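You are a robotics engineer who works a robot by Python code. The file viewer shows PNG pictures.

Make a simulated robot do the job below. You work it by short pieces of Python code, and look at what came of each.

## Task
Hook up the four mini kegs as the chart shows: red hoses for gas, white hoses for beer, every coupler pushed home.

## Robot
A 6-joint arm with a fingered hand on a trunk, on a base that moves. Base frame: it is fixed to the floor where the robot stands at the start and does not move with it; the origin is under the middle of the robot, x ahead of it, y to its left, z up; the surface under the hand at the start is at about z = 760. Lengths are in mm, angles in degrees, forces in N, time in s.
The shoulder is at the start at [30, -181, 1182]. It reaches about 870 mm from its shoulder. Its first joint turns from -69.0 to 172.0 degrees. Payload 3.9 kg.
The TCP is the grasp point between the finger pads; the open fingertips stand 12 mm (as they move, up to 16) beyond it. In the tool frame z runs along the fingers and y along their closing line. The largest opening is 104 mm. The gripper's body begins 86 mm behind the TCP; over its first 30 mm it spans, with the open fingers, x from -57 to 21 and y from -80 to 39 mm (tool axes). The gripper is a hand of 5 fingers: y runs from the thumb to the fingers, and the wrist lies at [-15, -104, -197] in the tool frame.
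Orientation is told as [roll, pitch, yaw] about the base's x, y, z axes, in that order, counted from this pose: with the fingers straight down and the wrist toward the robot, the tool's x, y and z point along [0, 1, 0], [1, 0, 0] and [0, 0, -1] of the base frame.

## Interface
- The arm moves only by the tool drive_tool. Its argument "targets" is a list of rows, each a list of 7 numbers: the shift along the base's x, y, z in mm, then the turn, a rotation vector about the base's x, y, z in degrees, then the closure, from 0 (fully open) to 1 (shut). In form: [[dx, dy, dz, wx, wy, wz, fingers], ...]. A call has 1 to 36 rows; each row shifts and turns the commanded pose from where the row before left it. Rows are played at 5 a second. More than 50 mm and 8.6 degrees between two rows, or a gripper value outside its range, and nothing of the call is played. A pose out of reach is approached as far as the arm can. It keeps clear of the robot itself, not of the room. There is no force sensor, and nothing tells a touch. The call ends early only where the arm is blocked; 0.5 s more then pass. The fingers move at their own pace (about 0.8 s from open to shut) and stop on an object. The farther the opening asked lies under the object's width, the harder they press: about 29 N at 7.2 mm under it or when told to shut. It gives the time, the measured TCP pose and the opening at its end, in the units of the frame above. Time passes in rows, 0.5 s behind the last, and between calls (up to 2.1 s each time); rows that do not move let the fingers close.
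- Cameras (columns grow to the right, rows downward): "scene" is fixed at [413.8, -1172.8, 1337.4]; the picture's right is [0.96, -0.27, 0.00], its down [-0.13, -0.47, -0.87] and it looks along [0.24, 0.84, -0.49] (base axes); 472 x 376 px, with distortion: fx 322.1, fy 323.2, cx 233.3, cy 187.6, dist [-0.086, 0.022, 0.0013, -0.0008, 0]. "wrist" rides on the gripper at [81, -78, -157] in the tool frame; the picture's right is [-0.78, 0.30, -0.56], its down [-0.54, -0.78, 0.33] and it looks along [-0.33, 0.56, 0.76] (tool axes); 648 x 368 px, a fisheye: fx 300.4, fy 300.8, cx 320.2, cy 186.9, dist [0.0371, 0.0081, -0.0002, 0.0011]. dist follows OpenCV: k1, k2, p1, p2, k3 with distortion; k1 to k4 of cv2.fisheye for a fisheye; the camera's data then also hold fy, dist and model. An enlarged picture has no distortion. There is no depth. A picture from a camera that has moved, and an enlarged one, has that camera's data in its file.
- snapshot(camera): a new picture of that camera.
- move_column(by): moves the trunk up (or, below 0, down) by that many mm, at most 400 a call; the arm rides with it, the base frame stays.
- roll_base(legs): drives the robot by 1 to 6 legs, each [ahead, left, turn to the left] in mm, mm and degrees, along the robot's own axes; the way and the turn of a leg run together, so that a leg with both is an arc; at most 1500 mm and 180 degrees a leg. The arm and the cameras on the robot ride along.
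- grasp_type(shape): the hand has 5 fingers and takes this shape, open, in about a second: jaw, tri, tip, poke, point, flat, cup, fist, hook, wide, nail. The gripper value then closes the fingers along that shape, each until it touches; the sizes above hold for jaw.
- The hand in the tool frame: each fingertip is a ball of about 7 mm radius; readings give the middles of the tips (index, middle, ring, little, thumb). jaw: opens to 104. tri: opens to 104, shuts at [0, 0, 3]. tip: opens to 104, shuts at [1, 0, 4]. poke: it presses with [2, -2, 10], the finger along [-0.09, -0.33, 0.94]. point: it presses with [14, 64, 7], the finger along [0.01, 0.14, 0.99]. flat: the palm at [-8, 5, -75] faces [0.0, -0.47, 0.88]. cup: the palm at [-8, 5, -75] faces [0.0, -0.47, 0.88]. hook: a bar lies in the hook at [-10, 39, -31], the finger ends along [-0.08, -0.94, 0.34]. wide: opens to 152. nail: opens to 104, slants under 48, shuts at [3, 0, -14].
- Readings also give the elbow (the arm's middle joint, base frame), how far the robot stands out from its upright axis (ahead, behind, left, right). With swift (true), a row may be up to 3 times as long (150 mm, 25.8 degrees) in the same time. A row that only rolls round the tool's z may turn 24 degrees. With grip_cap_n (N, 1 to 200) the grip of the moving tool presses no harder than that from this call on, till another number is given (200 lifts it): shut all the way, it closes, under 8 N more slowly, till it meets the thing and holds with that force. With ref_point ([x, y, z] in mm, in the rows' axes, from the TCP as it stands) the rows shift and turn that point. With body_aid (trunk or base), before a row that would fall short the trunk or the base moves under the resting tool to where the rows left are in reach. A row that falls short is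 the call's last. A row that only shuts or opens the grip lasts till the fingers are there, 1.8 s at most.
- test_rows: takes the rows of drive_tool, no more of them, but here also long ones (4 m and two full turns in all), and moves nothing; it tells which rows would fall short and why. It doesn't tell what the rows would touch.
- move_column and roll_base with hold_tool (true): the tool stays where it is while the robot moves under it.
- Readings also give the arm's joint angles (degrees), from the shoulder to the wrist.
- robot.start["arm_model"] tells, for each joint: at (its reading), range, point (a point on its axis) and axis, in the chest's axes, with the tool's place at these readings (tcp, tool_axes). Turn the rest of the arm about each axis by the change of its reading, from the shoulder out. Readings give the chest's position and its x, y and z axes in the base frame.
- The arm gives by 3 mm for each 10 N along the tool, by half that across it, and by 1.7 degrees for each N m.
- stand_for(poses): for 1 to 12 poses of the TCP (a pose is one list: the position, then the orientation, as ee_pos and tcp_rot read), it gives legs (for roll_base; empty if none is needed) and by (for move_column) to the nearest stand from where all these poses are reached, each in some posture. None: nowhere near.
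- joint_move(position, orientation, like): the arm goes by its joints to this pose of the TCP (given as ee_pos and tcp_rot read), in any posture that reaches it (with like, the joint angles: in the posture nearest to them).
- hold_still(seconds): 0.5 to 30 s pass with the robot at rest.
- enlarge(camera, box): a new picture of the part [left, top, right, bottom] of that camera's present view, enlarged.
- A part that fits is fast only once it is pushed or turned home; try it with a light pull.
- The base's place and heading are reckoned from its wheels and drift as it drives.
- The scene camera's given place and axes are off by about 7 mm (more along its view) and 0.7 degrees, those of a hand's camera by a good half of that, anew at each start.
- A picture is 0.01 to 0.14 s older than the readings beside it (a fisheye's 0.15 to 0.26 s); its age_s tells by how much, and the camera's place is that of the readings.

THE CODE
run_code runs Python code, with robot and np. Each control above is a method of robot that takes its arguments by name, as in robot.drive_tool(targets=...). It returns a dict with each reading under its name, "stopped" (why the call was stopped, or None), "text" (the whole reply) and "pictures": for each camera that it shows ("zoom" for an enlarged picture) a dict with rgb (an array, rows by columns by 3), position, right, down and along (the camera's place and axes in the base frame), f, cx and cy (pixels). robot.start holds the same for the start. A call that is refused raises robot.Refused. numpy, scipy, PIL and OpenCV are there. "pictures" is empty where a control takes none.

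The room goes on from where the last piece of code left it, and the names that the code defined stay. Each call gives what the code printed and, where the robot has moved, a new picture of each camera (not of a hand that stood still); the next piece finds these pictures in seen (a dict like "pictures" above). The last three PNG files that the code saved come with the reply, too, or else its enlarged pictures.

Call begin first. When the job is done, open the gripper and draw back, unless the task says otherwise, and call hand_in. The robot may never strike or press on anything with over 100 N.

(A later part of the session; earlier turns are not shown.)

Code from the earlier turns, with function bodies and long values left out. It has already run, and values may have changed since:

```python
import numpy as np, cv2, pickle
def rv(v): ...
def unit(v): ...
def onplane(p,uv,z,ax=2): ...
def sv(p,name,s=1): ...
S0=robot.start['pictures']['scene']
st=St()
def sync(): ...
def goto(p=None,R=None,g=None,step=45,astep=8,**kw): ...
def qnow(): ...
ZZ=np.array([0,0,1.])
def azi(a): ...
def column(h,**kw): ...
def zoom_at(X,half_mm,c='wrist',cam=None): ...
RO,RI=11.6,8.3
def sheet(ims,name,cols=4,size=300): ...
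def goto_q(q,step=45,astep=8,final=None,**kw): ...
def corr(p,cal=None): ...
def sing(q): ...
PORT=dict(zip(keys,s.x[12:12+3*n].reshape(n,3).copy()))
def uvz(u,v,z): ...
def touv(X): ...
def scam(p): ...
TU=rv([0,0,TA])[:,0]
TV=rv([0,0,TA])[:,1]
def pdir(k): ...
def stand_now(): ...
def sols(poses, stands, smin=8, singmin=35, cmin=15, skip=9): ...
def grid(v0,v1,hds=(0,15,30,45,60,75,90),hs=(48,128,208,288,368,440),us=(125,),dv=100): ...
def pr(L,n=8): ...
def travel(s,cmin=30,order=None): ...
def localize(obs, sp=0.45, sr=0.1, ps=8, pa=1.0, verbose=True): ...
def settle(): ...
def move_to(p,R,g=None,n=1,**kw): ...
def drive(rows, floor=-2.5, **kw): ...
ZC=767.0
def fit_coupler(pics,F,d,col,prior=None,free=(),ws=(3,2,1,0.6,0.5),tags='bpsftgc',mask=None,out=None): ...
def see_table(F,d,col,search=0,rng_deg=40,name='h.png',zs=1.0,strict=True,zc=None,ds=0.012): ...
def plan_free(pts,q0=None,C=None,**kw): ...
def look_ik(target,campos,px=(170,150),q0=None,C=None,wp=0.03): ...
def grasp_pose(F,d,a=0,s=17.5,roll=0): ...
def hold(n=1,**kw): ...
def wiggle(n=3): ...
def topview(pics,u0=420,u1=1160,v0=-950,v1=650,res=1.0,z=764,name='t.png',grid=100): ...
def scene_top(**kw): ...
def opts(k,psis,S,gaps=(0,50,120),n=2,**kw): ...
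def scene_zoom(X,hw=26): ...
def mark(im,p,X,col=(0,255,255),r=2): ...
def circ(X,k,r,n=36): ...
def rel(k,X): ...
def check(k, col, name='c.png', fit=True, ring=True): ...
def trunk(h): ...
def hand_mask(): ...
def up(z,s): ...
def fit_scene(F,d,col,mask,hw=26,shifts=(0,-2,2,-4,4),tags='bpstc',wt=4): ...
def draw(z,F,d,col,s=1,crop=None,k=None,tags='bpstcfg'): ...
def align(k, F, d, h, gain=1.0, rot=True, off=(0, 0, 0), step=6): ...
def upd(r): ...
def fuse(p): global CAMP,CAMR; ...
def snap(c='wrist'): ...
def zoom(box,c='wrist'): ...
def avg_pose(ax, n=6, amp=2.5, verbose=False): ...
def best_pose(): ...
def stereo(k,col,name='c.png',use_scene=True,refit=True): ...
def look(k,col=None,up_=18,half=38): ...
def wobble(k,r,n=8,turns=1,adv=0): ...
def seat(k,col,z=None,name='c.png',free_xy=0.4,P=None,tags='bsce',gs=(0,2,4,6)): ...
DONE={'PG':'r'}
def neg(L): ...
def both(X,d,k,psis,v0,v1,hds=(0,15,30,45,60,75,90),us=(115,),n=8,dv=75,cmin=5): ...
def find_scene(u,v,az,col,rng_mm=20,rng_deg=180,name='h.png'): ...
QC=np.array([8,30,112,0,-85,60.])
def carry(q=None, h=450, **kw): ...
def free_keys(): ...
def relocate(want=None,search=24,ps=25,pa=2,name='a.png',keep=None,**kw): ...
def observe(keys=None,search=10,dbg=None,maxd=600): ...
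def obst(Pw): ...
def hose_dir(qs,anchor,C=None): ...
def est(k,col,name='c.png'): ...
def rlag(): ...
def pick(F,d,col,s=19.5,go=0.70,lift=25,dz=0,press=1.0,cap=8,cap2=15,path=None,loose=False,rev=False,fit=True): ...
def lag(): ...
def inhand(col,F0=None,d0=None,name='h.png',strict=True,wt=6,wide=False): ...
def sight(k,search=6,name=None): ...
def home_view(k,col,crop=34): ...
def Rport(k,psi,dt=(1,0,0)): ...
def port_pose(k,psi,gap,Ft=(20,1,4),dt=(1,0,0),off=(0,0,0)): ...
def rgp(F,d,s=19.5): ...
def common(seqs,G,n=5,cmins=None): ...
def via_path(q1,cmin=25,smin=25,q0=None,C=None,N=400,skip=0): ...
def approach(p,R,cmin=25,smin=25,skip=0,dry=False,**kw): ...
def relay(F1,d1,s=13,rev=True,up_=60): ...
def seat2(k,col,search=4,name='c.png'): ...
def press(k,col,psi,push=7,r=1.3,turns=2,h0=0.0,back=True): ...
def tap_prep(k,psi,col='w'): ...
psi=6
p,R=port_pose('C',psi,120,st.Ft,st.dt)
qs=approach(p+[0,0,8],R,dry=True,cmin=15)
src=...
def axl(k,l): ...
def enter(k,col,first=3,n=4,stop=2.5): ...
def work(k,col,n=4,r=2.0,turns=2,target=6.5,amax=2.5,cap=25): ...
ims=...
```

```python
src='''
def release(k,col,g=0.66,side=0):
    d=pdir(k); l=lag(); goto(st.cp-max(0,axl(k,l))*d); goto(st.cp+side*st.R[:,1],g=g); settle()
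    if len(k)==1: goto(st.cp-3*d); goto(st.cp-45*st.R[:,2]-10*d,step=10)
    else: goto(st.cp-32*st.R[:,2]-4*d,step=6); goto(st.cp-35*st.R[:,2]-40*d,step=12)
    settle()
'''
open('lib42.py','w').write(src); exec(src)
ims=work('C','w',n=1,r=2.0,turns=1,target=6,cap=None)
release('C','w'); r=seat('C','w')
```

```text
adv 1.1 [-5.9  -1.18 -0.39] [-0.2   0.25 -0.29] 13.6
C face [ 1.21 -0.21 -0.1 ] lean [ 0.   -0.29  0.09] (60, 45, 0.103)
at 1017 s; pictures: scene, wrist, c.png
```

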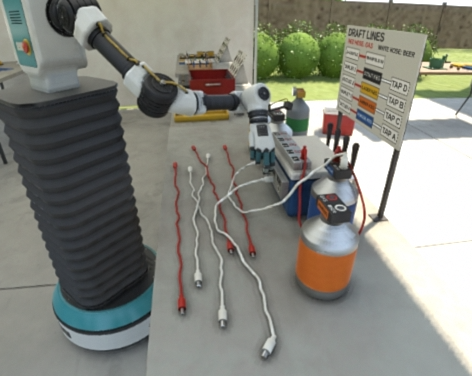

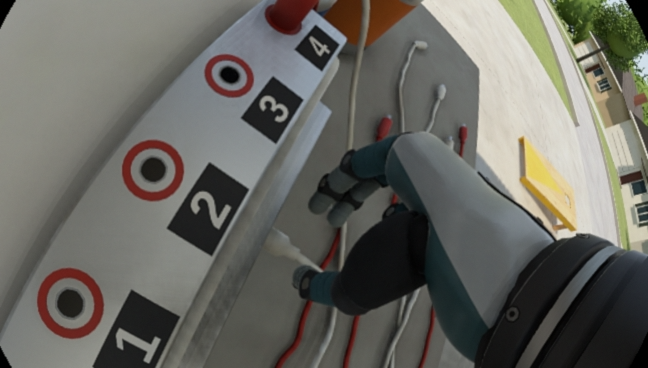

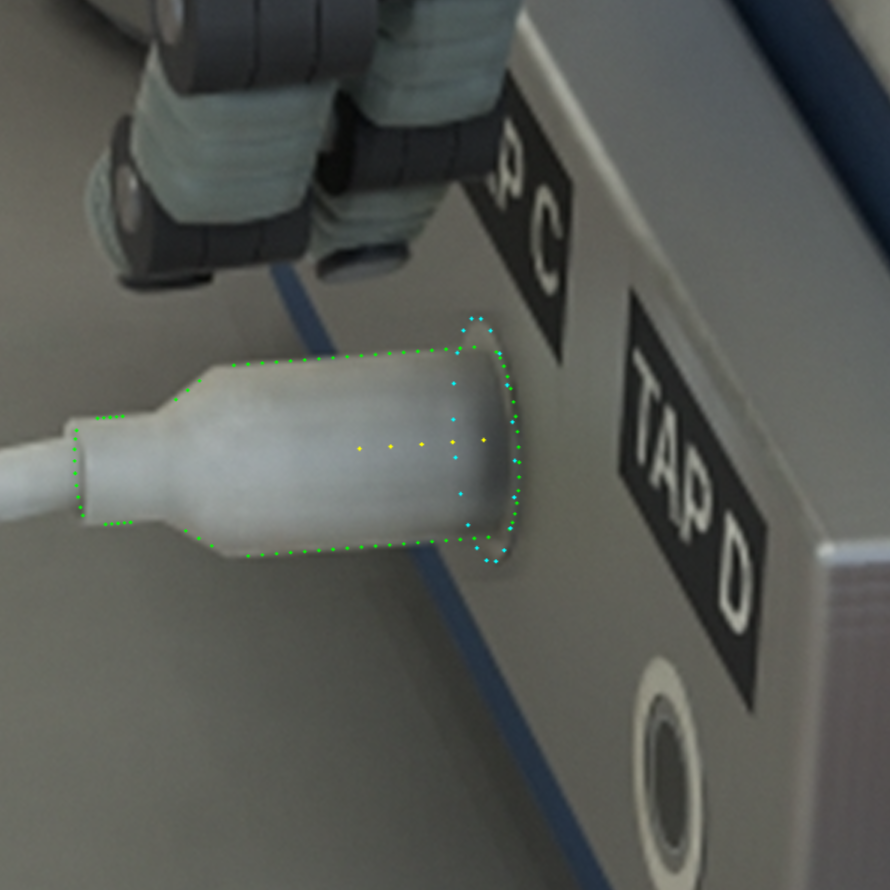

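```python
DONE['C']='w'
goto(st.cp+40*ZZ-25*TU,step=25)
print(touv(onplane(scam(S0),[268,346],ZC)))
X=touv(onplane(scam(S0),[268,346],ZC))
F,d=find_scene(X[0],X[1],-120,'w',rng_mm=15,rng_deg=40); Tn=touv(F); azn=np.degrees(np.arctan2(d@TV,d@TU))
g,Rg=grasp_pose(F,d,s=19.5)
G=grid(-1100,-550,us=(120,),hds=(45,52,60,68,75,90),hs=(168,208,288,345,400,450),dv=50)
for psi in (-10,0,15):
    ks,Ls=common([[(g+[0,0,100],Rg),(g,Rg)],[port_pose('AB',psi,gp) for gp in (0,60,130)]],G,n=3)
```

```text
[ 669.91 -746.56  767.  ]
scene F [ 665.44 -755.01  767.06] az -127 (84, 55, 0.074)
[31, 34]
(120, -900, 68) | 30 h400 [  2.  59.  85.  95. -83. -82.] c42 | 39 h288 [ 14.  34.  94. -42. -45. -19.] c27
(120, -1000, 75) | 30 h345 [ 10.  61.  85.  96. -84. -72.] c42 | 42 h168 [ 37.  40. 100. -26. -61. -36.] c10
(120, -950, 75) | 28 h400 [ -2.  64.  83. 101. -75. -81.] c42 | 40 h288 [ 13.  39.  90. -42. -49. -12.] c27
[31, 32]
(120, -1000, 75) | 30 h345 [ 10.  61.  85.  96. -84. -72.] c42 | 35 h288 [ 18.  38.  85. -40. -36. -16.] c31
(120, -950, 75) | 28 h400 [ -2.  64.  83. 101. -75. -81.] c42 | 29 h345 [  4.  42.  83. -52. -33.   5.] c31
(120, -950, 68) | 27 h288 [ 13.  67.  94. 102. -87. -68.] c42 | 36 h208 [ 25.  40. 104. -20. -47. -37.] c31
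[31, 27]
(120, -1050, 75) | 22 h208 [ 28.  72.  93. 106. -92. -58.] c42 | 29 h208 [ 25.  48.  95.  -8. -33. -37.] c33
(120, -900, 60) | 21 h208 [ 25.  73. 103. 111. -94. -63.] c42 | 24 h208 [ 19.  47. 110.   3. -32. -46.] c33
(120, -1000, 68) | 17 h168 [ 37.  71.  99. 109. -98. -54.] c42 | 35 h208 [ 27.  41. 101.  -1. -35. -50.] c33
at 1018 s; pictures: scene, wrist, h.png
```

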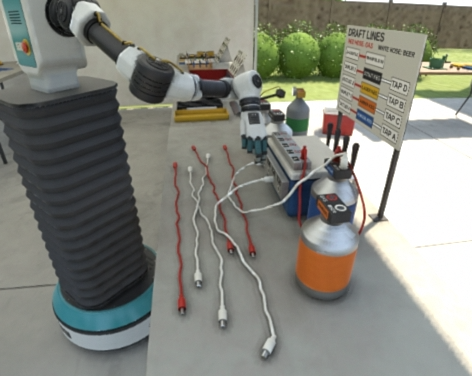

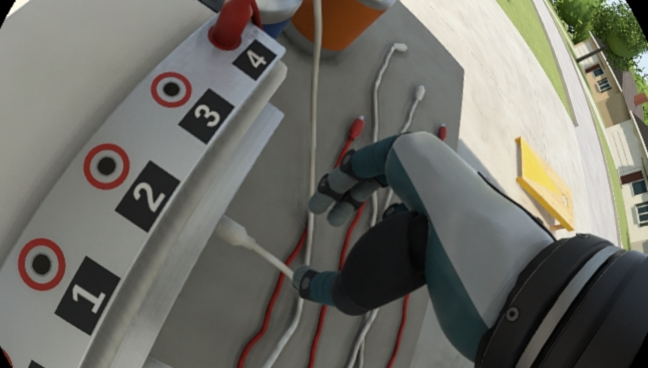

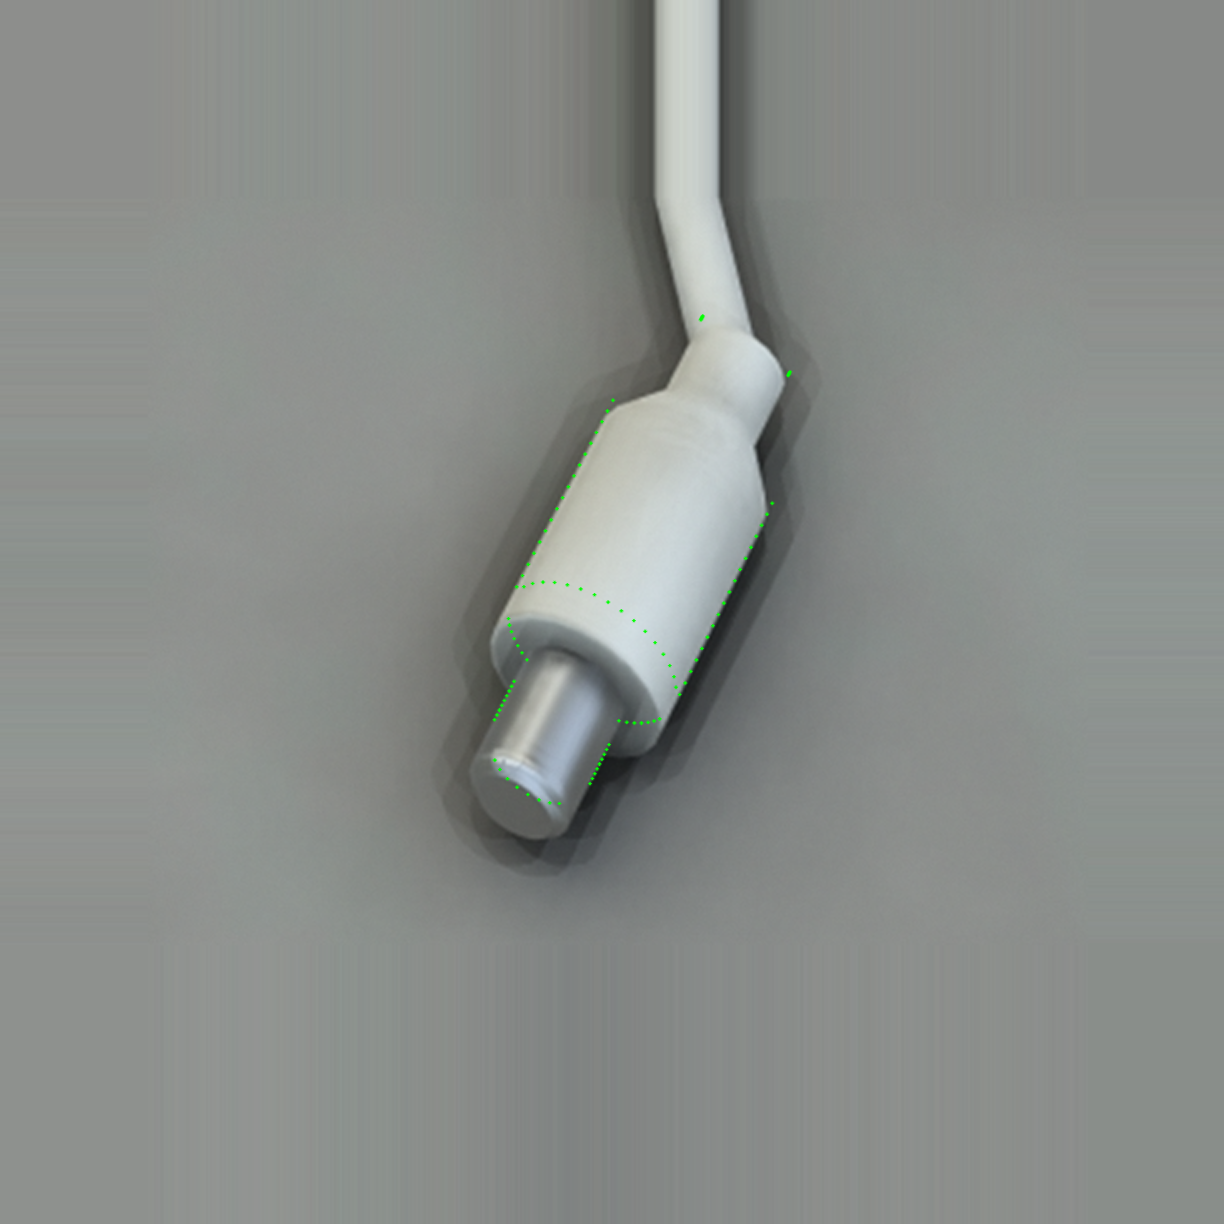

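```python
Tn=Tn+np.array([-2.4,-3.2,0])
goto(st.cp+50*ZZ,step=25)
def carry(q=None,h=450,**kw):
    q=QC if q is None else q
    column(h); qs=via_path(q,cmin=30); assert qs,'no path'
    for x in qs: sync(); goto_q(x,**kw)
carry()
travel((120,-880,66,450))
relocate(['AG','AB'],search=35)
```

```text
Traceback (most recent call last):
  File "code175", line 2, in <module>
    goto(st.cp+50*ZZ,step=25)
    ~~~~^^^^^^^^^^^^^^^^^^^^^
RuntimeError: move fell short: clock: 1019.5
ee_pos: [710.3, -320.3, 974.2]
tcp_rot: [-0.4, 5.9, -98.8]
finger_gap: 36.0
shape: tri
fingertips: [[8.4, 24.7, 4.2], [-9.6, 25.4, 4.4], [-25.2, -6.6, -55.2], [-35.5, -9.3, -61.6], [0.5, -26.4, 3.0]]
joint angles: [-28.5, 86.0, 0.0, 95.7, 63.6, -87.2, 145.1]
elbow: [439.7, -345.2, 1310.7]
out of reach, approached as far as the arm can: row 2 (row 2: the arm can't take that pose from this posture; short by 5.0 mm and 0.0 degrees)
joints allow a turn about the tool's z of: [40.0, 0.0]
trunk travel left (down, up): [-448.0, 9.0]
robot x, y, heading: [132.6, 62.4, 34.5]
stands out: [362.0, 318.0, 284.0, 695.0]
chest position: [108.6, 39.2, 1344.0]
chest axes: [[0.823, 0.5681, -0.00
at 1019 s; pictures: scene, wrist
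```

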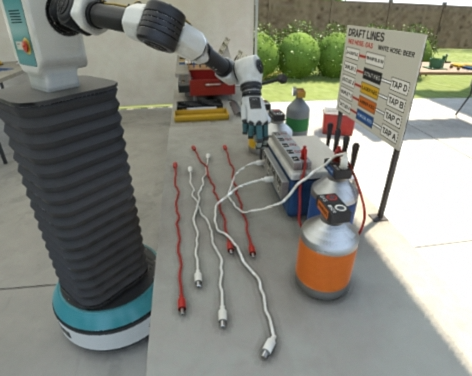

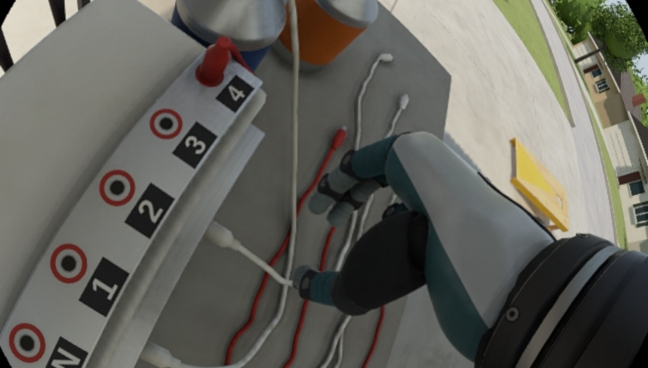

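```python
goto(st.cp-35*ZZ,step=15); print(qnow(),sing(qnow()))
def carry(q=None,h=450,**kw):
    q=QC if q is None else q
    column(h); qs=via_path(q,cmin=30); assert qs,'no path'
    for x in qs: sync(); goto_q(x,**kw)
carry()
travel((120,-880,66,450))
relocate(['AG','AB'],search=35)
```

```text
[-12.1  65.4  89.7  43.  -99.6 133.5] [43.98]
stand [ 100. -895.   66.  447.] turn_first 80
loc [['AG', 'AB']] shift [-4.34 -5.69  0.  ] dyaw -0.85 maxres 0.4
at 1034 s; pictures: scene, wrist, a.png
```

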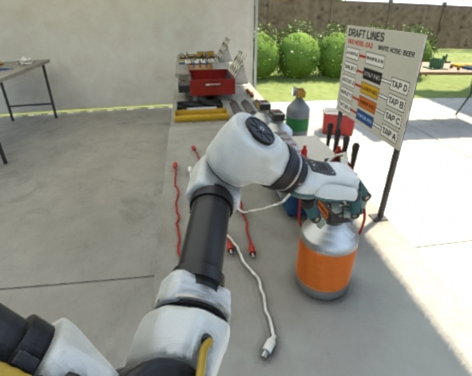

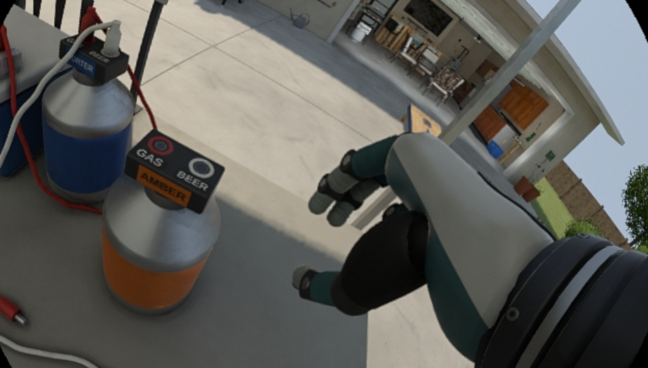

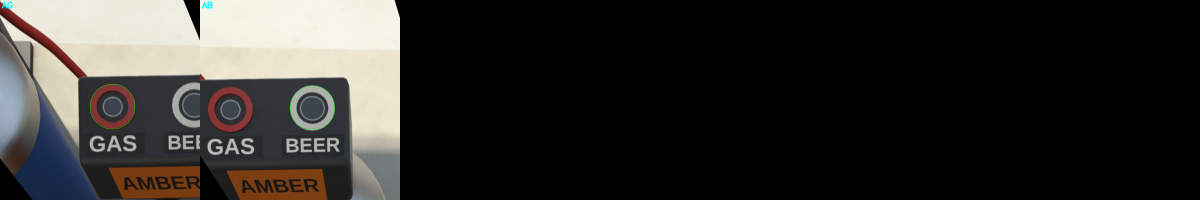

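```python
c0=corr(snap())['position']
try: relocate(['AB','AG','M3','M2'],search=12,keep=st.obs,avoid=[c0],ps=10,pa=1.5)
except AssertionError as e: print(e)
F=uvz(*Tn); d=azi(azn); g,Rg=grasp_pose(F,d,s=19.5); st.g=0.7
column(400); pr(neg(sols([(g+[0,0,100],Rg),(g,Rg)],[stand_now()],cmin=0)))
approach(g+[0,0,100],Rg,step=30,astep=7,cmin=30); settle()
F,d=see_table(F,d,'w',search=15,rng_deg=15,zs=0.4,strict=False)
pick(F,d,'w')
```

```text
loc [['AG', 'AB'], ['M3', 'AG', 'AB']] shift [0.69 0.22 0.  ] dyaw -0.05 maxres 0.7
28 (108, -900, 67, 400) [  7.  56.  82.  92. -87. -83.] [ 15.  42.  61.  78. -87. -98.] 42
via [ 785. -750.  944.]
table F [ 661.97 -758.56  768.08] az -127.6 dz -0.01 (108, 102, 0.044) score 0.85
table F [ 661.88 -758.35  767.25] az -127.6 dz -0.01 (108, 100, 0.025) score 0.0
down [-0.6  -0.53  1.11]
closed 16.0 [0.13 0.52 0.9 ]
inhand F [19.55  2.41  4.37] tip [33.04  2.89  4.13] tilt -1.0 yaw 2.0 (78, 72, 0.016) gap 16.1
[[7.9, 13.8, 3.5], [-8.9, 14.4, 3.3], [-24.5, -3.6, -64.7], [-37.2, -4.9, -70.2], [1.1, -11.5, 2.1]]
at 1055 s; pictures: scene, wrist, a.png, h.png
```

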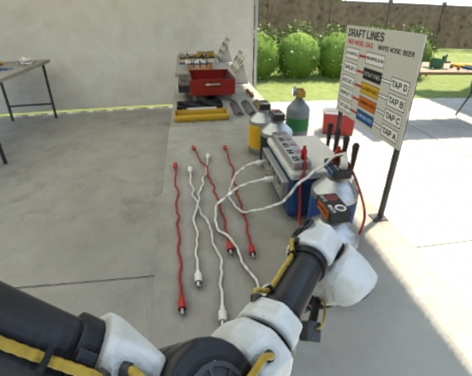

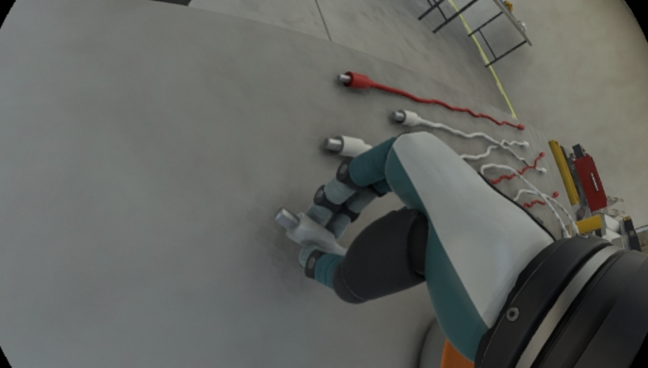

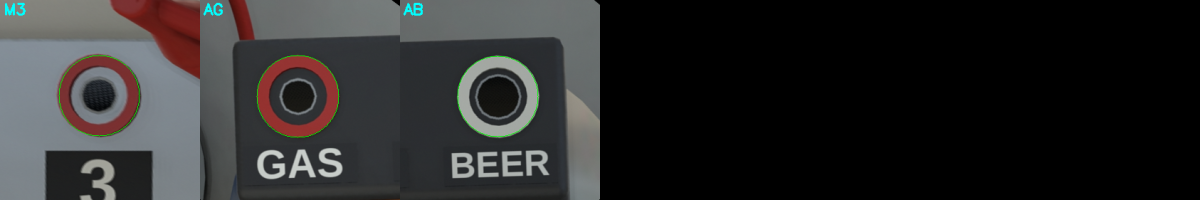

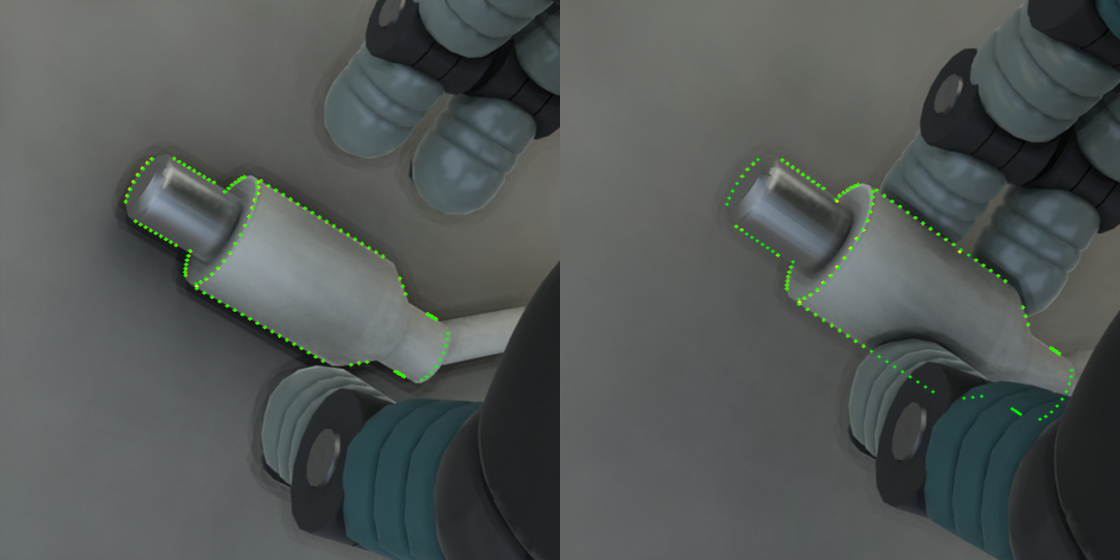

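```python
psi=-15; s0=stand_now()
for h in (208,248,288,345):
    L=neg(sols([port_pose('AB',psi,gp,st.Ft,st.dt) for gp in (0,60,120)],[(*s0[:3],h)],cmin=-5,smin=0,singmin=10)); print(h,end=' '); pr(L,1) if L else print('-')
goto(st.cp+40*ZZ+30*TV,step=12); goto(uvz(660,-680,880),step=15)
trunk(330); print(qnow(),st.r['finger_gap'])
p,R=port_pose('AB',psi,110,st.Ft,st.dt); pm=p-90*TU-20*TV
qs=approach(pm,R,dry=True); print(qs)
hose_dir([qnow()]+qs,(680,-330,790))
```

```text
208 39 (108, -900, 67, 208) [ 28.  35. 102. -32. -58. -36.] [ 46.  35. 105. -21. -69. -55.] 24
248 37 (108, -900, 67, 248) [ 24.  32.  95. -39. -51. -30.] [ 38.  33. 102. -26. -63. -49.] 24
288 34 (108, -900, 67, 288) [ 20.  29.  88. -46. -46. -23.] [ 32.  31.  98. -30. -58. -44.] 24
345 32 (108, -900, 67, 345) [ 17.  27.  78. -58. -40. -10.] [ 25.  29.  92. -38. -51. -35.] 24
[ 17.9  54.7  90.5  90.7 -94.1 -69.3] 14.5
[array([ 23.51,  36.17, 103.63,  29.15, -80.73, -58.15]), array([ 17.76,  21.35, 110.32, -42.13, -60.81, -42.38])]
[ 657. -678.  885.] down [ 0. -0.  1.] anchor [-0.8  0.5  0.3] 362
[ 682. -651.  881.] down [0.1 0.1 1. ] anchor [-0.7  0.7  0.3] 334
[ 705. -624.  893.] down [0.3 0.2 0.9] anchor [-0.5  0.8  0.3] 312
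[ 727. -599.  920.] down [0.5 0.3 0.8] anchor [-0.2  0.9  0.3] 302
[ 743. -579.  960.] down [0.6 0.3 0.7] anchor [0.1 0.9 0.3] 308
[ 743. -579.  960.] down [0.6 0.3 0.7] anchor [0.1 0.9 0.3] 308
[ 764. -586.  988.] down [0.8 0.3 0.6] anchor [0.4 0.9 0.1] 334
[ 773. -598. 1026.] down [0.9 0.2 0.4] anchor [ 0.5  0.8 -0.1] 369
[ 768. -613. 1070.] down [1.  0.1 0.2] anchor [ 0.6  0.7 -0.2] 408
[ 748. -629. 1117.] down [ 1.  0. -0.] anchor [ 0.7  0.6 -0.3] 448
at 1059 s; pictures: scene, wrist
```

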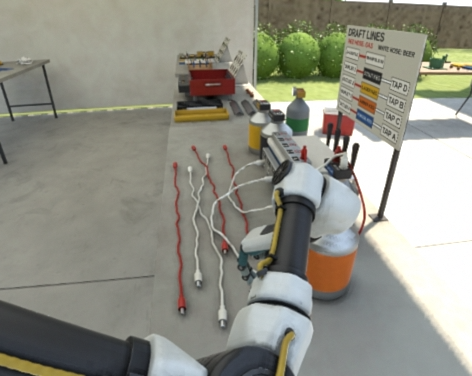

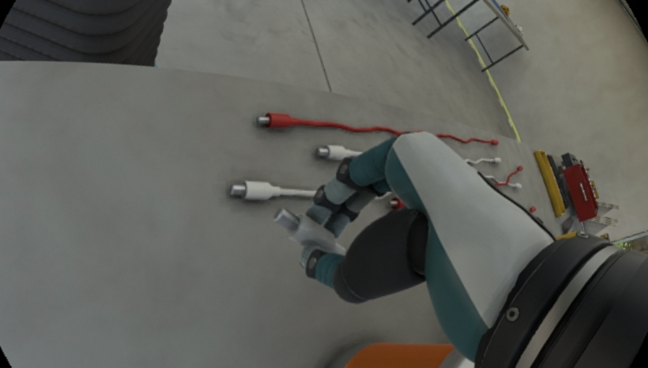

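```python
src='''
def keg_prep(k,psi,col,sight_first=True,g1=34):
    if sight_first:
        settle(); f,im=sight(k)
        if f and f['rms']<0.15 and f['n']>70 and abs(f['rad']-RO)<0.6: st.obs=st.obs+[[f]]; localize(st.obs,ps=5,pa=.5)
    inhand(col,name=None)
    move_to(*port_pose(k,psi,75,st.Ft,st.dt),step=12); move_to(*port_pose(k,psi,g1,st.Ft,st.dt),step=8); avg_pose(ZZ,6); settle()
    F,d=stereo(k,col,name=None); align(k,F,d,11,gain=.9)
    F,d=stereo(k,col,name='c1.png'); align(k,F,d,2.8,gain=.8); snap()
    return est(k,col)
'''
open('lib43.py','w').write(src); exec(src)
approach(pm,R,step=20,astep=4)
p,R=port_pose('AB',psi,135,st.Ft,st.dt); move_to(p-55*TU,R,step=20)
trunk(260)
F,d=keg_prep('AB',psi,'w')
```

```text
via [ 695. -573.  914.]
AB ring at [1.96 0.05 0.  ] across ray [ 0.21 -0.22  0.56] rad 11.58 rms 0.03 90 0.93
loc [['AG', 'AB'], ['M3', 'AG', 'AB'], ['AB']] shift [ 0.14 -0.09  0.  ] dyaw -0.0 maxres 0.9
inhand F [19.66  2.31  4.18] tip [33.12  2.64  3.18] tilt -4.3 yaw 1.4 (91, 80, 0.041) gap 13.4
inhand F [19.79  2.6   3.97] tip [33.2   3.24  2.52] tilt -6.2 yaw 2.7 (92, 80, 0.047) gap 13.1
scene fit (55, 44, 0.059) views 44 depth change -1.0 scene lateral 0.64
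  tip [-1.42  0.18 20.2 ] face [-0.85 -0.18 33.38] axis off [1.57 2.46 0.  ] Ft [20.13  2.16  3.12] dt [ 0.99  0.04 -0.13]
inhand F [19.43  3.21  4.5 ] tip [32.75  3.92  2.45] tilt -8.7 yaw 3.0 (89, 76, 0.037) gap 13.1
scene fit (56, 48, 0.046) views 44 depth change -2.0 scene lateral 1.28
  tip [-0.62  0.57 10.98] face [-0.41  0.26 24.17] axis off [1.32 0.89 0.  ] Ft [20.1   2.33  2.79] dt [ 0.99  0.05 -0.15]
model tip [-0.12  0.11  2.79] scene tip [-0.53  0.35  2.79] (57, 44, 0.043) lag [-1.05  1.09 -0.16]
at 1091 s; pictures: scene, wrist, c1.png, c.png
```

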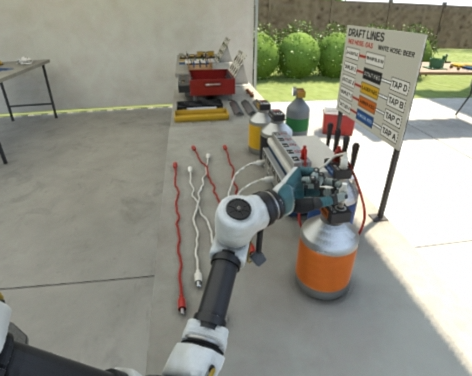

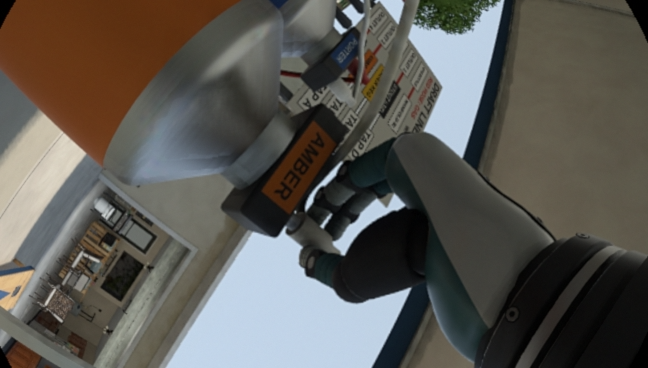

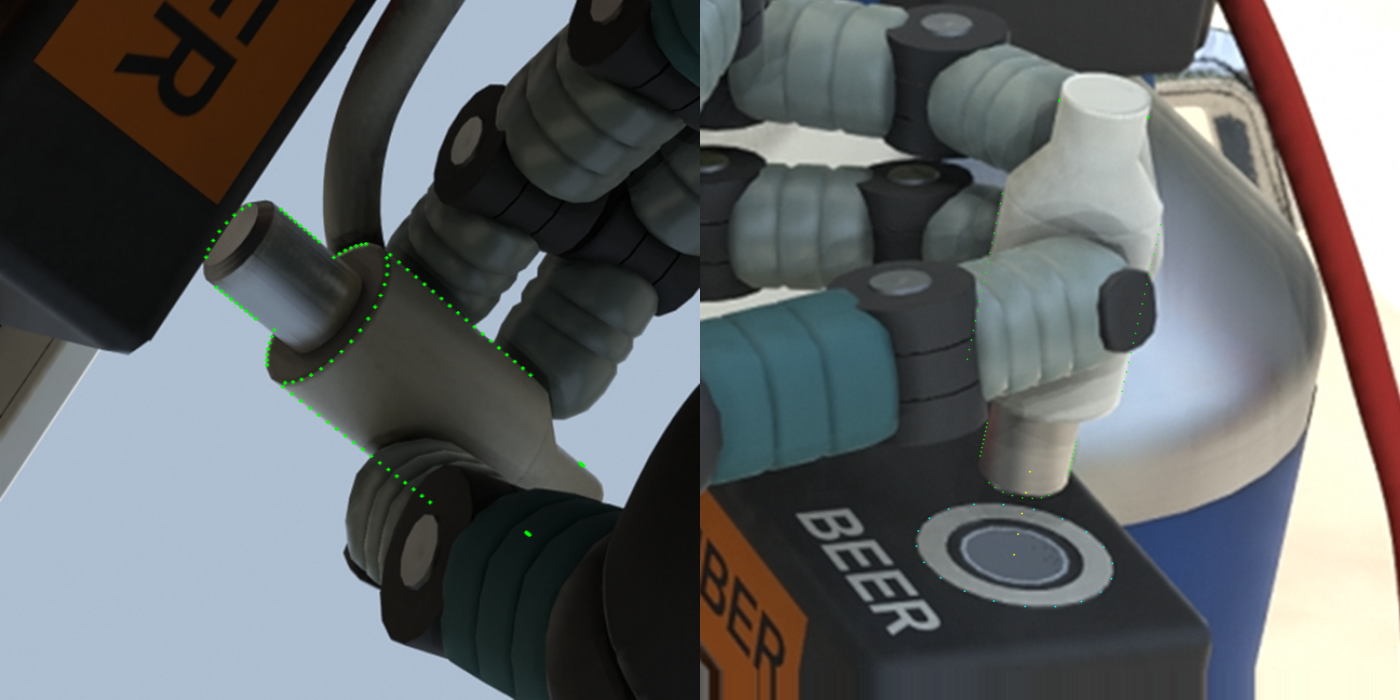

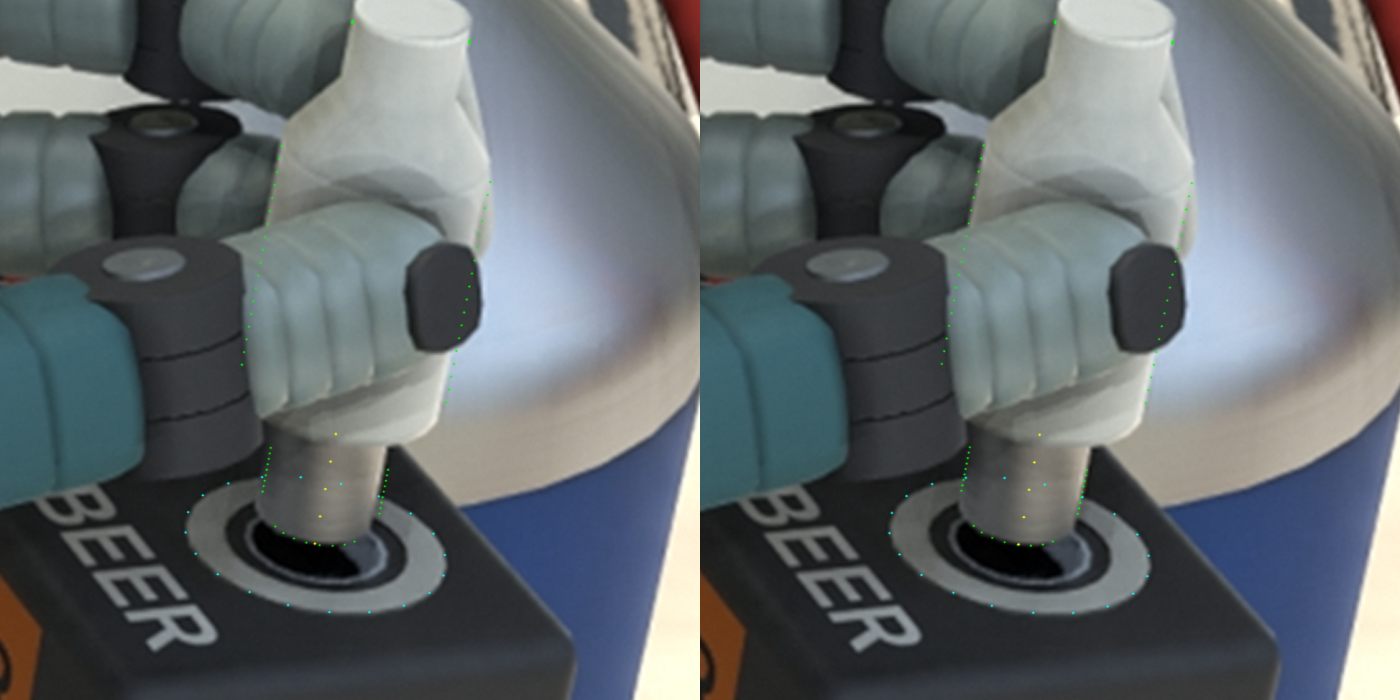

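```python
goto(st.cp+0.35*TU-0.2*TV)
ims=enter('AB','w',first=1.0)
if len(ims)>2: ims=ims[-2:]+work('AB','w',n=4,r=1.6,turns=2,target=6)
sheet(ims,'c.png',cols=3,size=450)
```

```text
in 3.5 [-0.42  0.53 -0.3 ] 13.1
in 6.0 [0.63 0.34 0.82] 13.1
in 8.5 [1.47 0.61 2.  ] 13.1
in 11.0 [0.46 0.11 4.64] 13.1
adv 1.4 [0.25 0.54 6.23] [ 1.    0.1  -0.07] 10.8
adv 0.0 [0.13 0.59 6.12] [ 0.92  0.04 -0.16] 10.7
adv 0.0 [0.18 0.71 6.3 ] [ 0.8   0.08 -0.15] 10.7
adv 0.0 [0.23 0.63 6.14] [ 0.92  0.13 -0.02] 10.5
at 1110 s; pictures: scene, wrist, c.png
```

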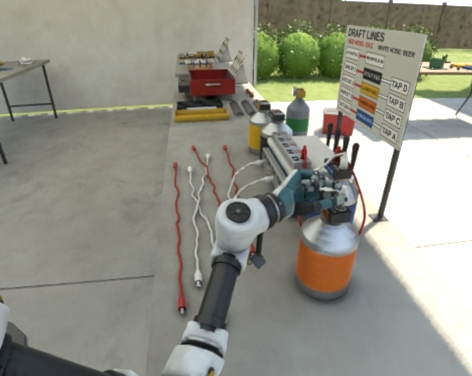

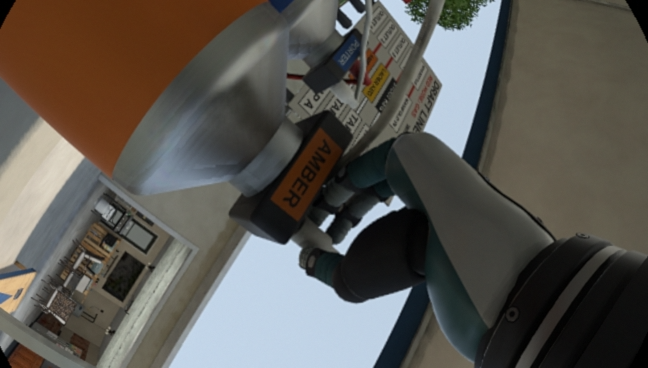

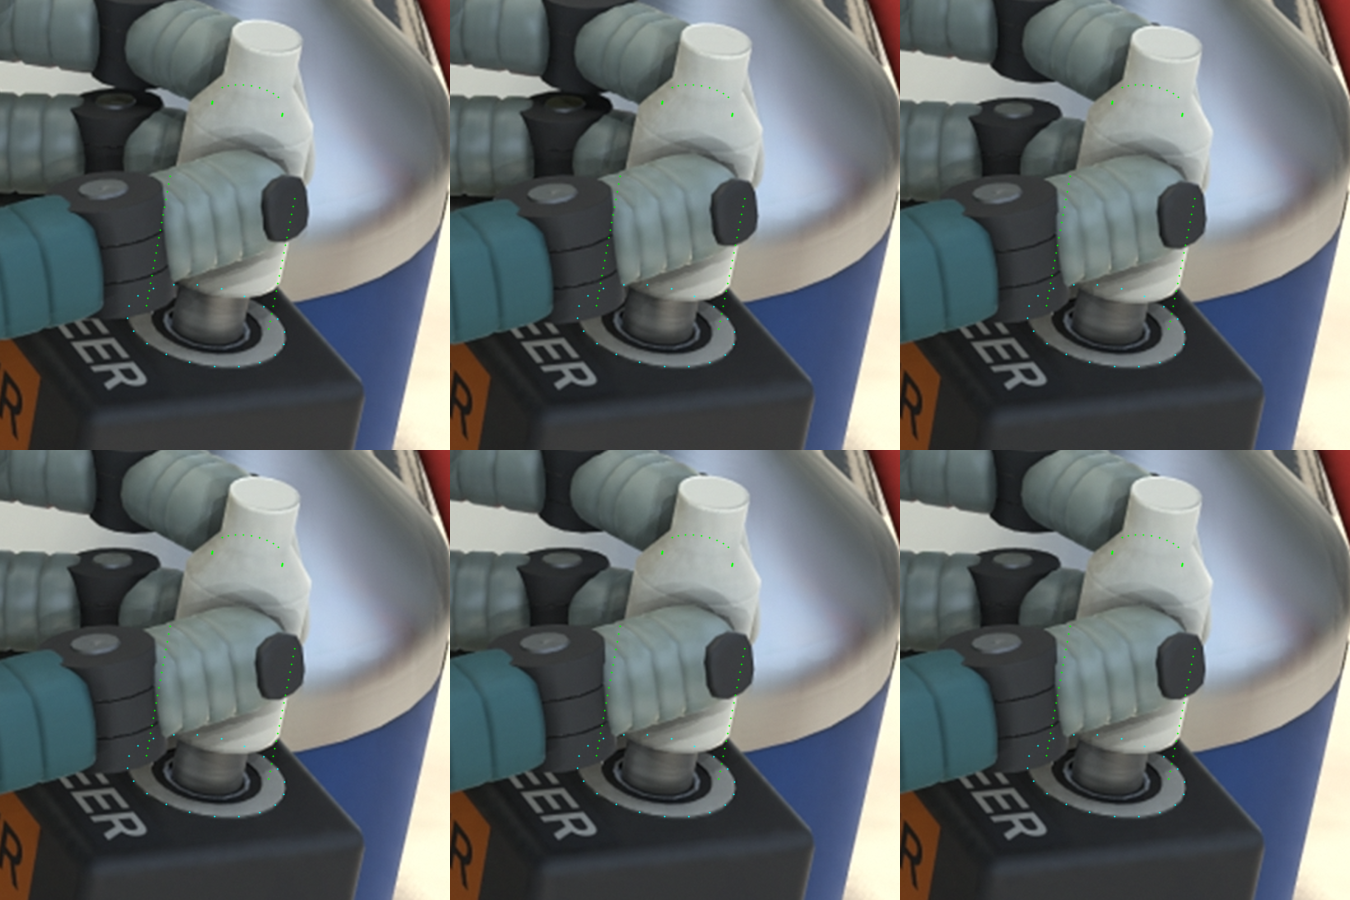

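```python
goto(st.cp+4.5*ZZ); print(lag())
def about(X,w,p=None,R=None):
    p=st.cp if p is None else p; R=st.cR if R is None else R; dR=rv(w); return X+dR@(p-X),dR@R
X=PORT['AB']-st.off
for h in (208,260):
    L=neg(sols([about(X,a*ZZ) for a in (0,10,20,30,40)],[(*stand_now()[:3],h)],cmin=-30,smin=0,singmin=10)); pr(L,1)
    L=neg(sols([about(X,a*ZZ) for a in (0,10,20,30)],[(*stand_now()[:3],h)],cmin=-30,smin=0,singmin=10)); pr(L,1)
sv(zoom([230,110,400,280]),'c1.png')
```

```text
[-0.32  0.82  2.56]
14 (107, -900, 67, 260) [ 22.  31.  91. -49. -45. -26.] [ -4.  67.  91. -64. -21.  34.] 23
at 1111 s; pictures: scene, wrist, c1.png
```

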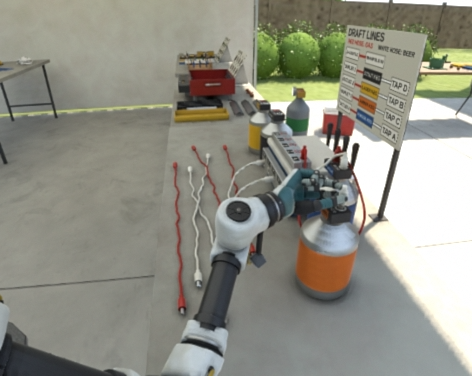

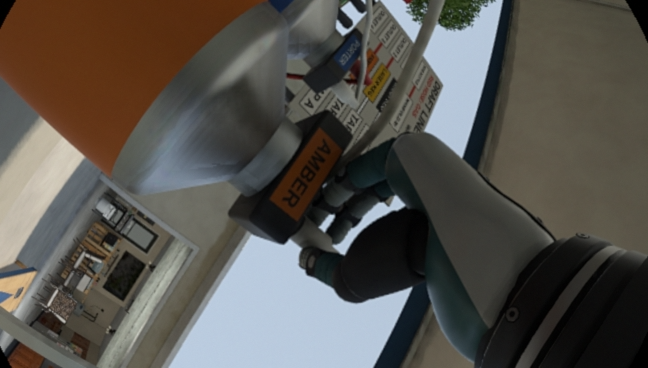

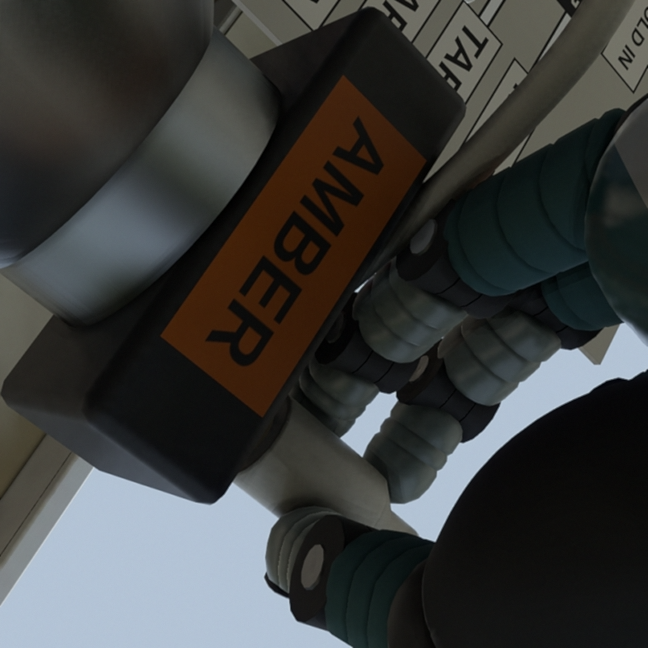

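```python
goto(st.cp+1.2*ZZ)
rows=[]; p0,R0c=st.cp.copy(),st.cR.copy()
for a in np.arange(2,24.1,2):
    p1,R1=about(X,a*ZZ,p0,R0c); pa,Ra=about(X,(a-2)*ZZ,p0,R0c); rows.append(list(map(float,np.r_[p1-pa,2*ZZ,1.0])))
drive(rows); st.woff=rv(24*ZZ)@st.woff; l=lag(); print(l,rlag(),qnow()); st.l=l
ims=[home_view('AB','w'),zoom([230,110,400,280])['rgb']]
ims+=work('AB','w',n=4,r=1.6,turns=1,target=5.5,cap=None)
sheet(ims,'c.png',cols=3,size=450)
```

```text
[-0.38  0.9   0.73] [ 0.15  0.19 -0.42] [  2.2  56.2  96.2 -45.7 -26.1   3.1]
adv 2.5 [0.67 0.97 2.9 ] [ 0.22  0.22 -0.36] 10.0
adv 2.5 [ 0.16 -0.36  4.61] [ 0.32  0.07 -0.35] 9.9
adv 0.9 [ 0.09 -0.49  4.63] [ 0.37 -0.14 -0.26] 9.9
adv 0.9 [ 0.16 -0.62  5.15] [ 0.38 -0.24 -0.22] 9.9
at 1123 s; pictures: scene, wrist, c.png
```

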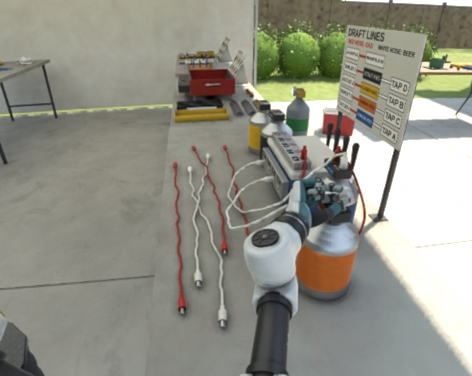

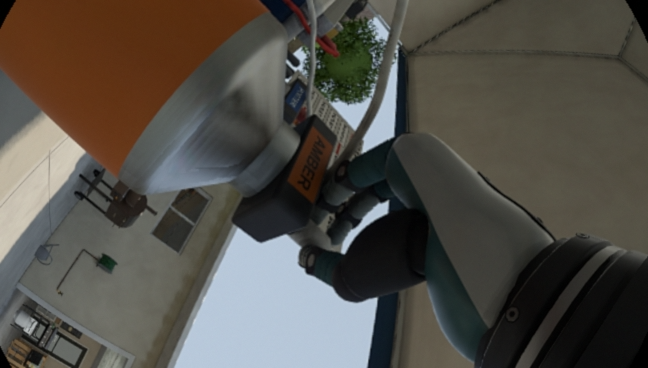

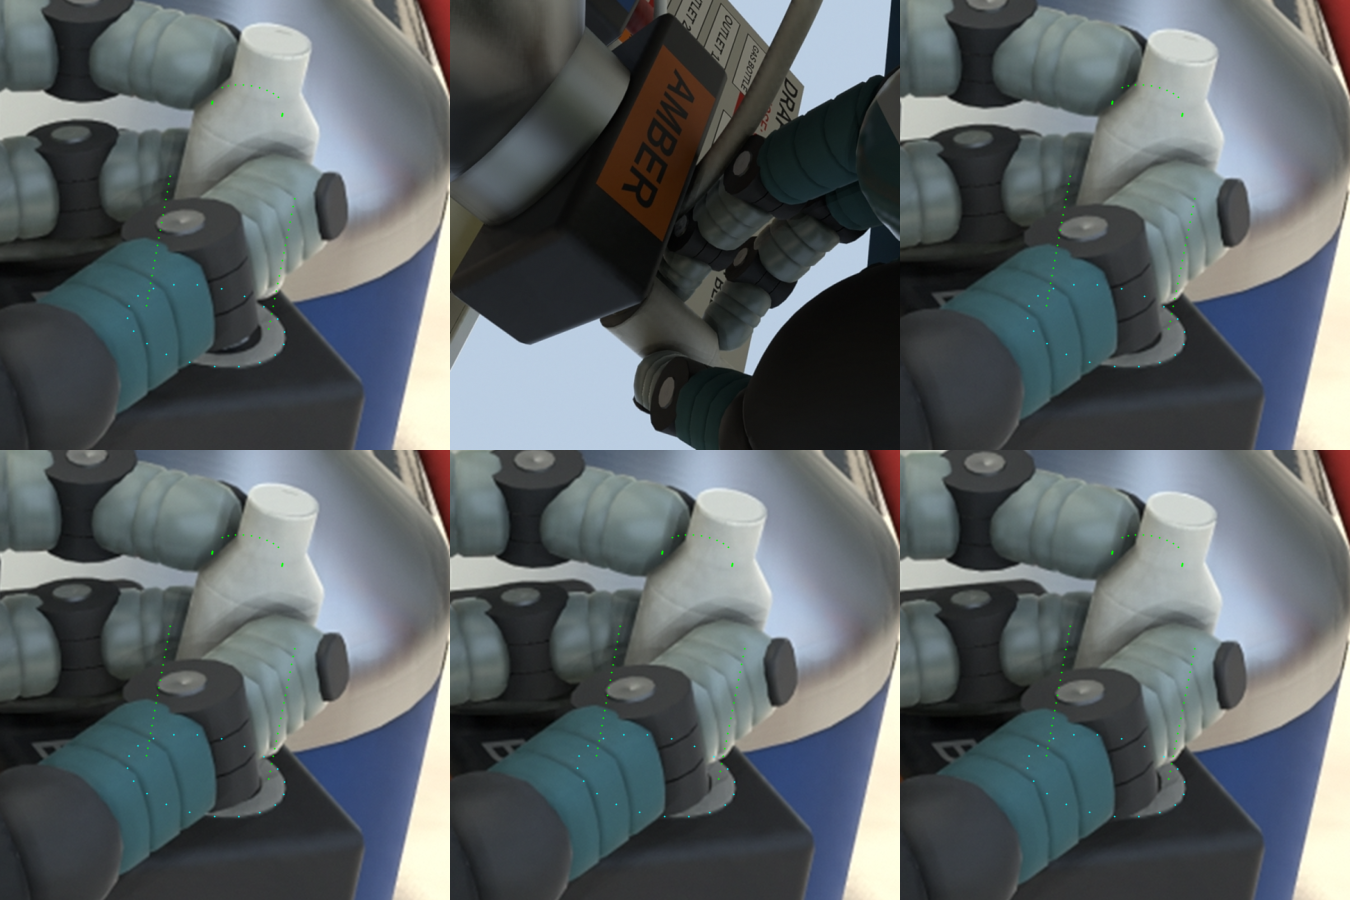

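```python
p1,R1=port_pose('AB',0,7.6,(22,1.5,3),(1,0,0))
pr(neg(sols([(st.cp,st.cR),(p1,R1)],[stand_now()],cmin=-30,smin=0,singmin=10)),1)
goto(st.cp+4*ZZ); goto(st.cp-1.5*TU+1.0*TV); ims=[home_view('AB','w')]
goto(g=0.78); hold(2); ims.append(home_view('AB','w'))
goto(p1-st.off,R1,step=2,astep=2); st.woff=np.zeros(3); print(lag(),qnow(),st.r['fingertips']); ims.append(home_view('AB','w'))
sheet(ims,'c.png',cols=3,size=500)
```

```text
17 (107, -900, 67, 260) [  3.  55.  94. -48. -24.   5.] [ 12.  45. 100. -27. -39. -21.] 31
[-0.66  2.3  -0.23] [ 11.8  45.1 101.2 -26.6 -39.7 -21.9] [[8.6, 19.1, 2.9], [-8.0, 18.6, 3.6], [-25.7, -7.0, -54.8], [-36.1, -8.3, -62.5], [0.0, -20.2, 2.4]]
at 1128 s; pictures: scene, wrist, c.png
```

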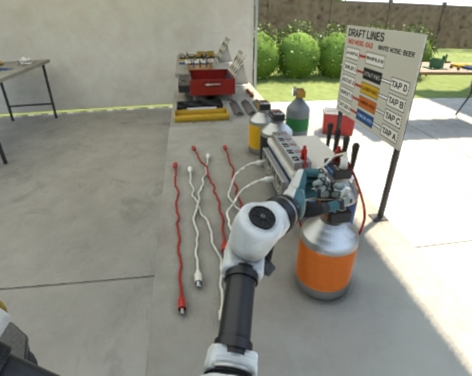

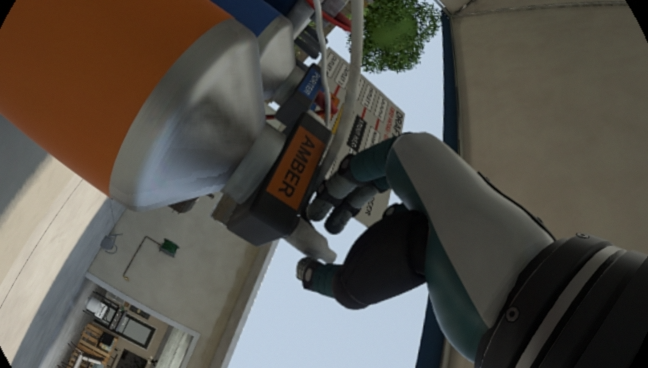

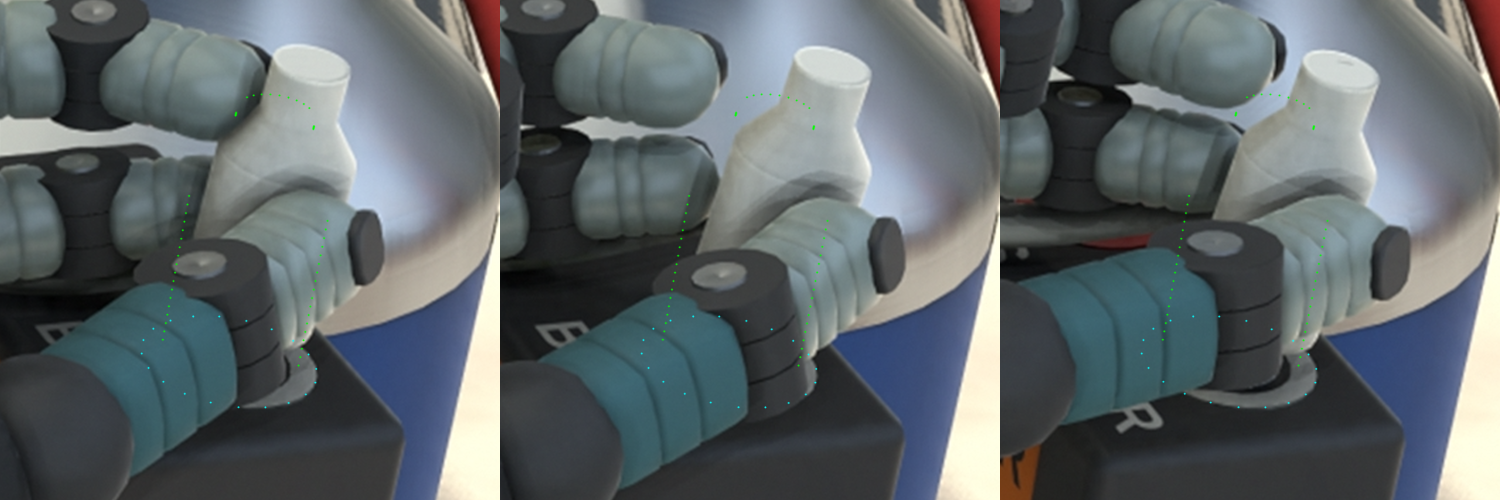

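```python
def lean_fit(k,col,guesses,name='c.png'):
    c=corr(snap()); zw=corr(zoom_at(PORT[k]-25*pdir(k),40,cam=c)); zs=scene_zoom(PORT[k]-25*pdir(k),24); mask=hand_mask(); best=None; d0=pdir(k); piv=PORT[k]+2*d0
    for (a,b,gp) in guesses:
        d=unit(d0-np.radians(a)*TU-np.radians(b)*TV); F=piv-(gp+2)*d
        r=fit_coupler([zw,zs],F,d,col,ws=(3,2,1.2,.8),mask=mask,tags='bsce',prior=lambda F,d,D:np.cross(piv-F,d)/0.7); sc=r[3][1]-100*r[3][2]
        if best is None or sc>best[0]: best=(sc,r)
    F,d,_,qq=best[1]; print('face',rel(k,F),'top leans (deg u,v)',-np.degrees(d@np.array([TU,TV]).T),qq,'in tool',st.R.T@(F-st.p),st.R.T@d)
    sheet([draw(zw,F,d,col),draw(zs,F,d,col,4,42,k,'bsce')],name,cols=2,size=700); return F,d
F,d=lean_fit('AB','w',[(a,b,7.5) for a in (3,8,13) for b in (-9,-3,3)])
```

```text
face [2.26 0.84 7.2 ] top leans (deg u,v) [ 7.28 -2.97] (85, 66, 0.036) in tool [22.18  0.07  5.89] [ 0.99  0.05 -0.13]
at 1128 s; pictures: c.png
```

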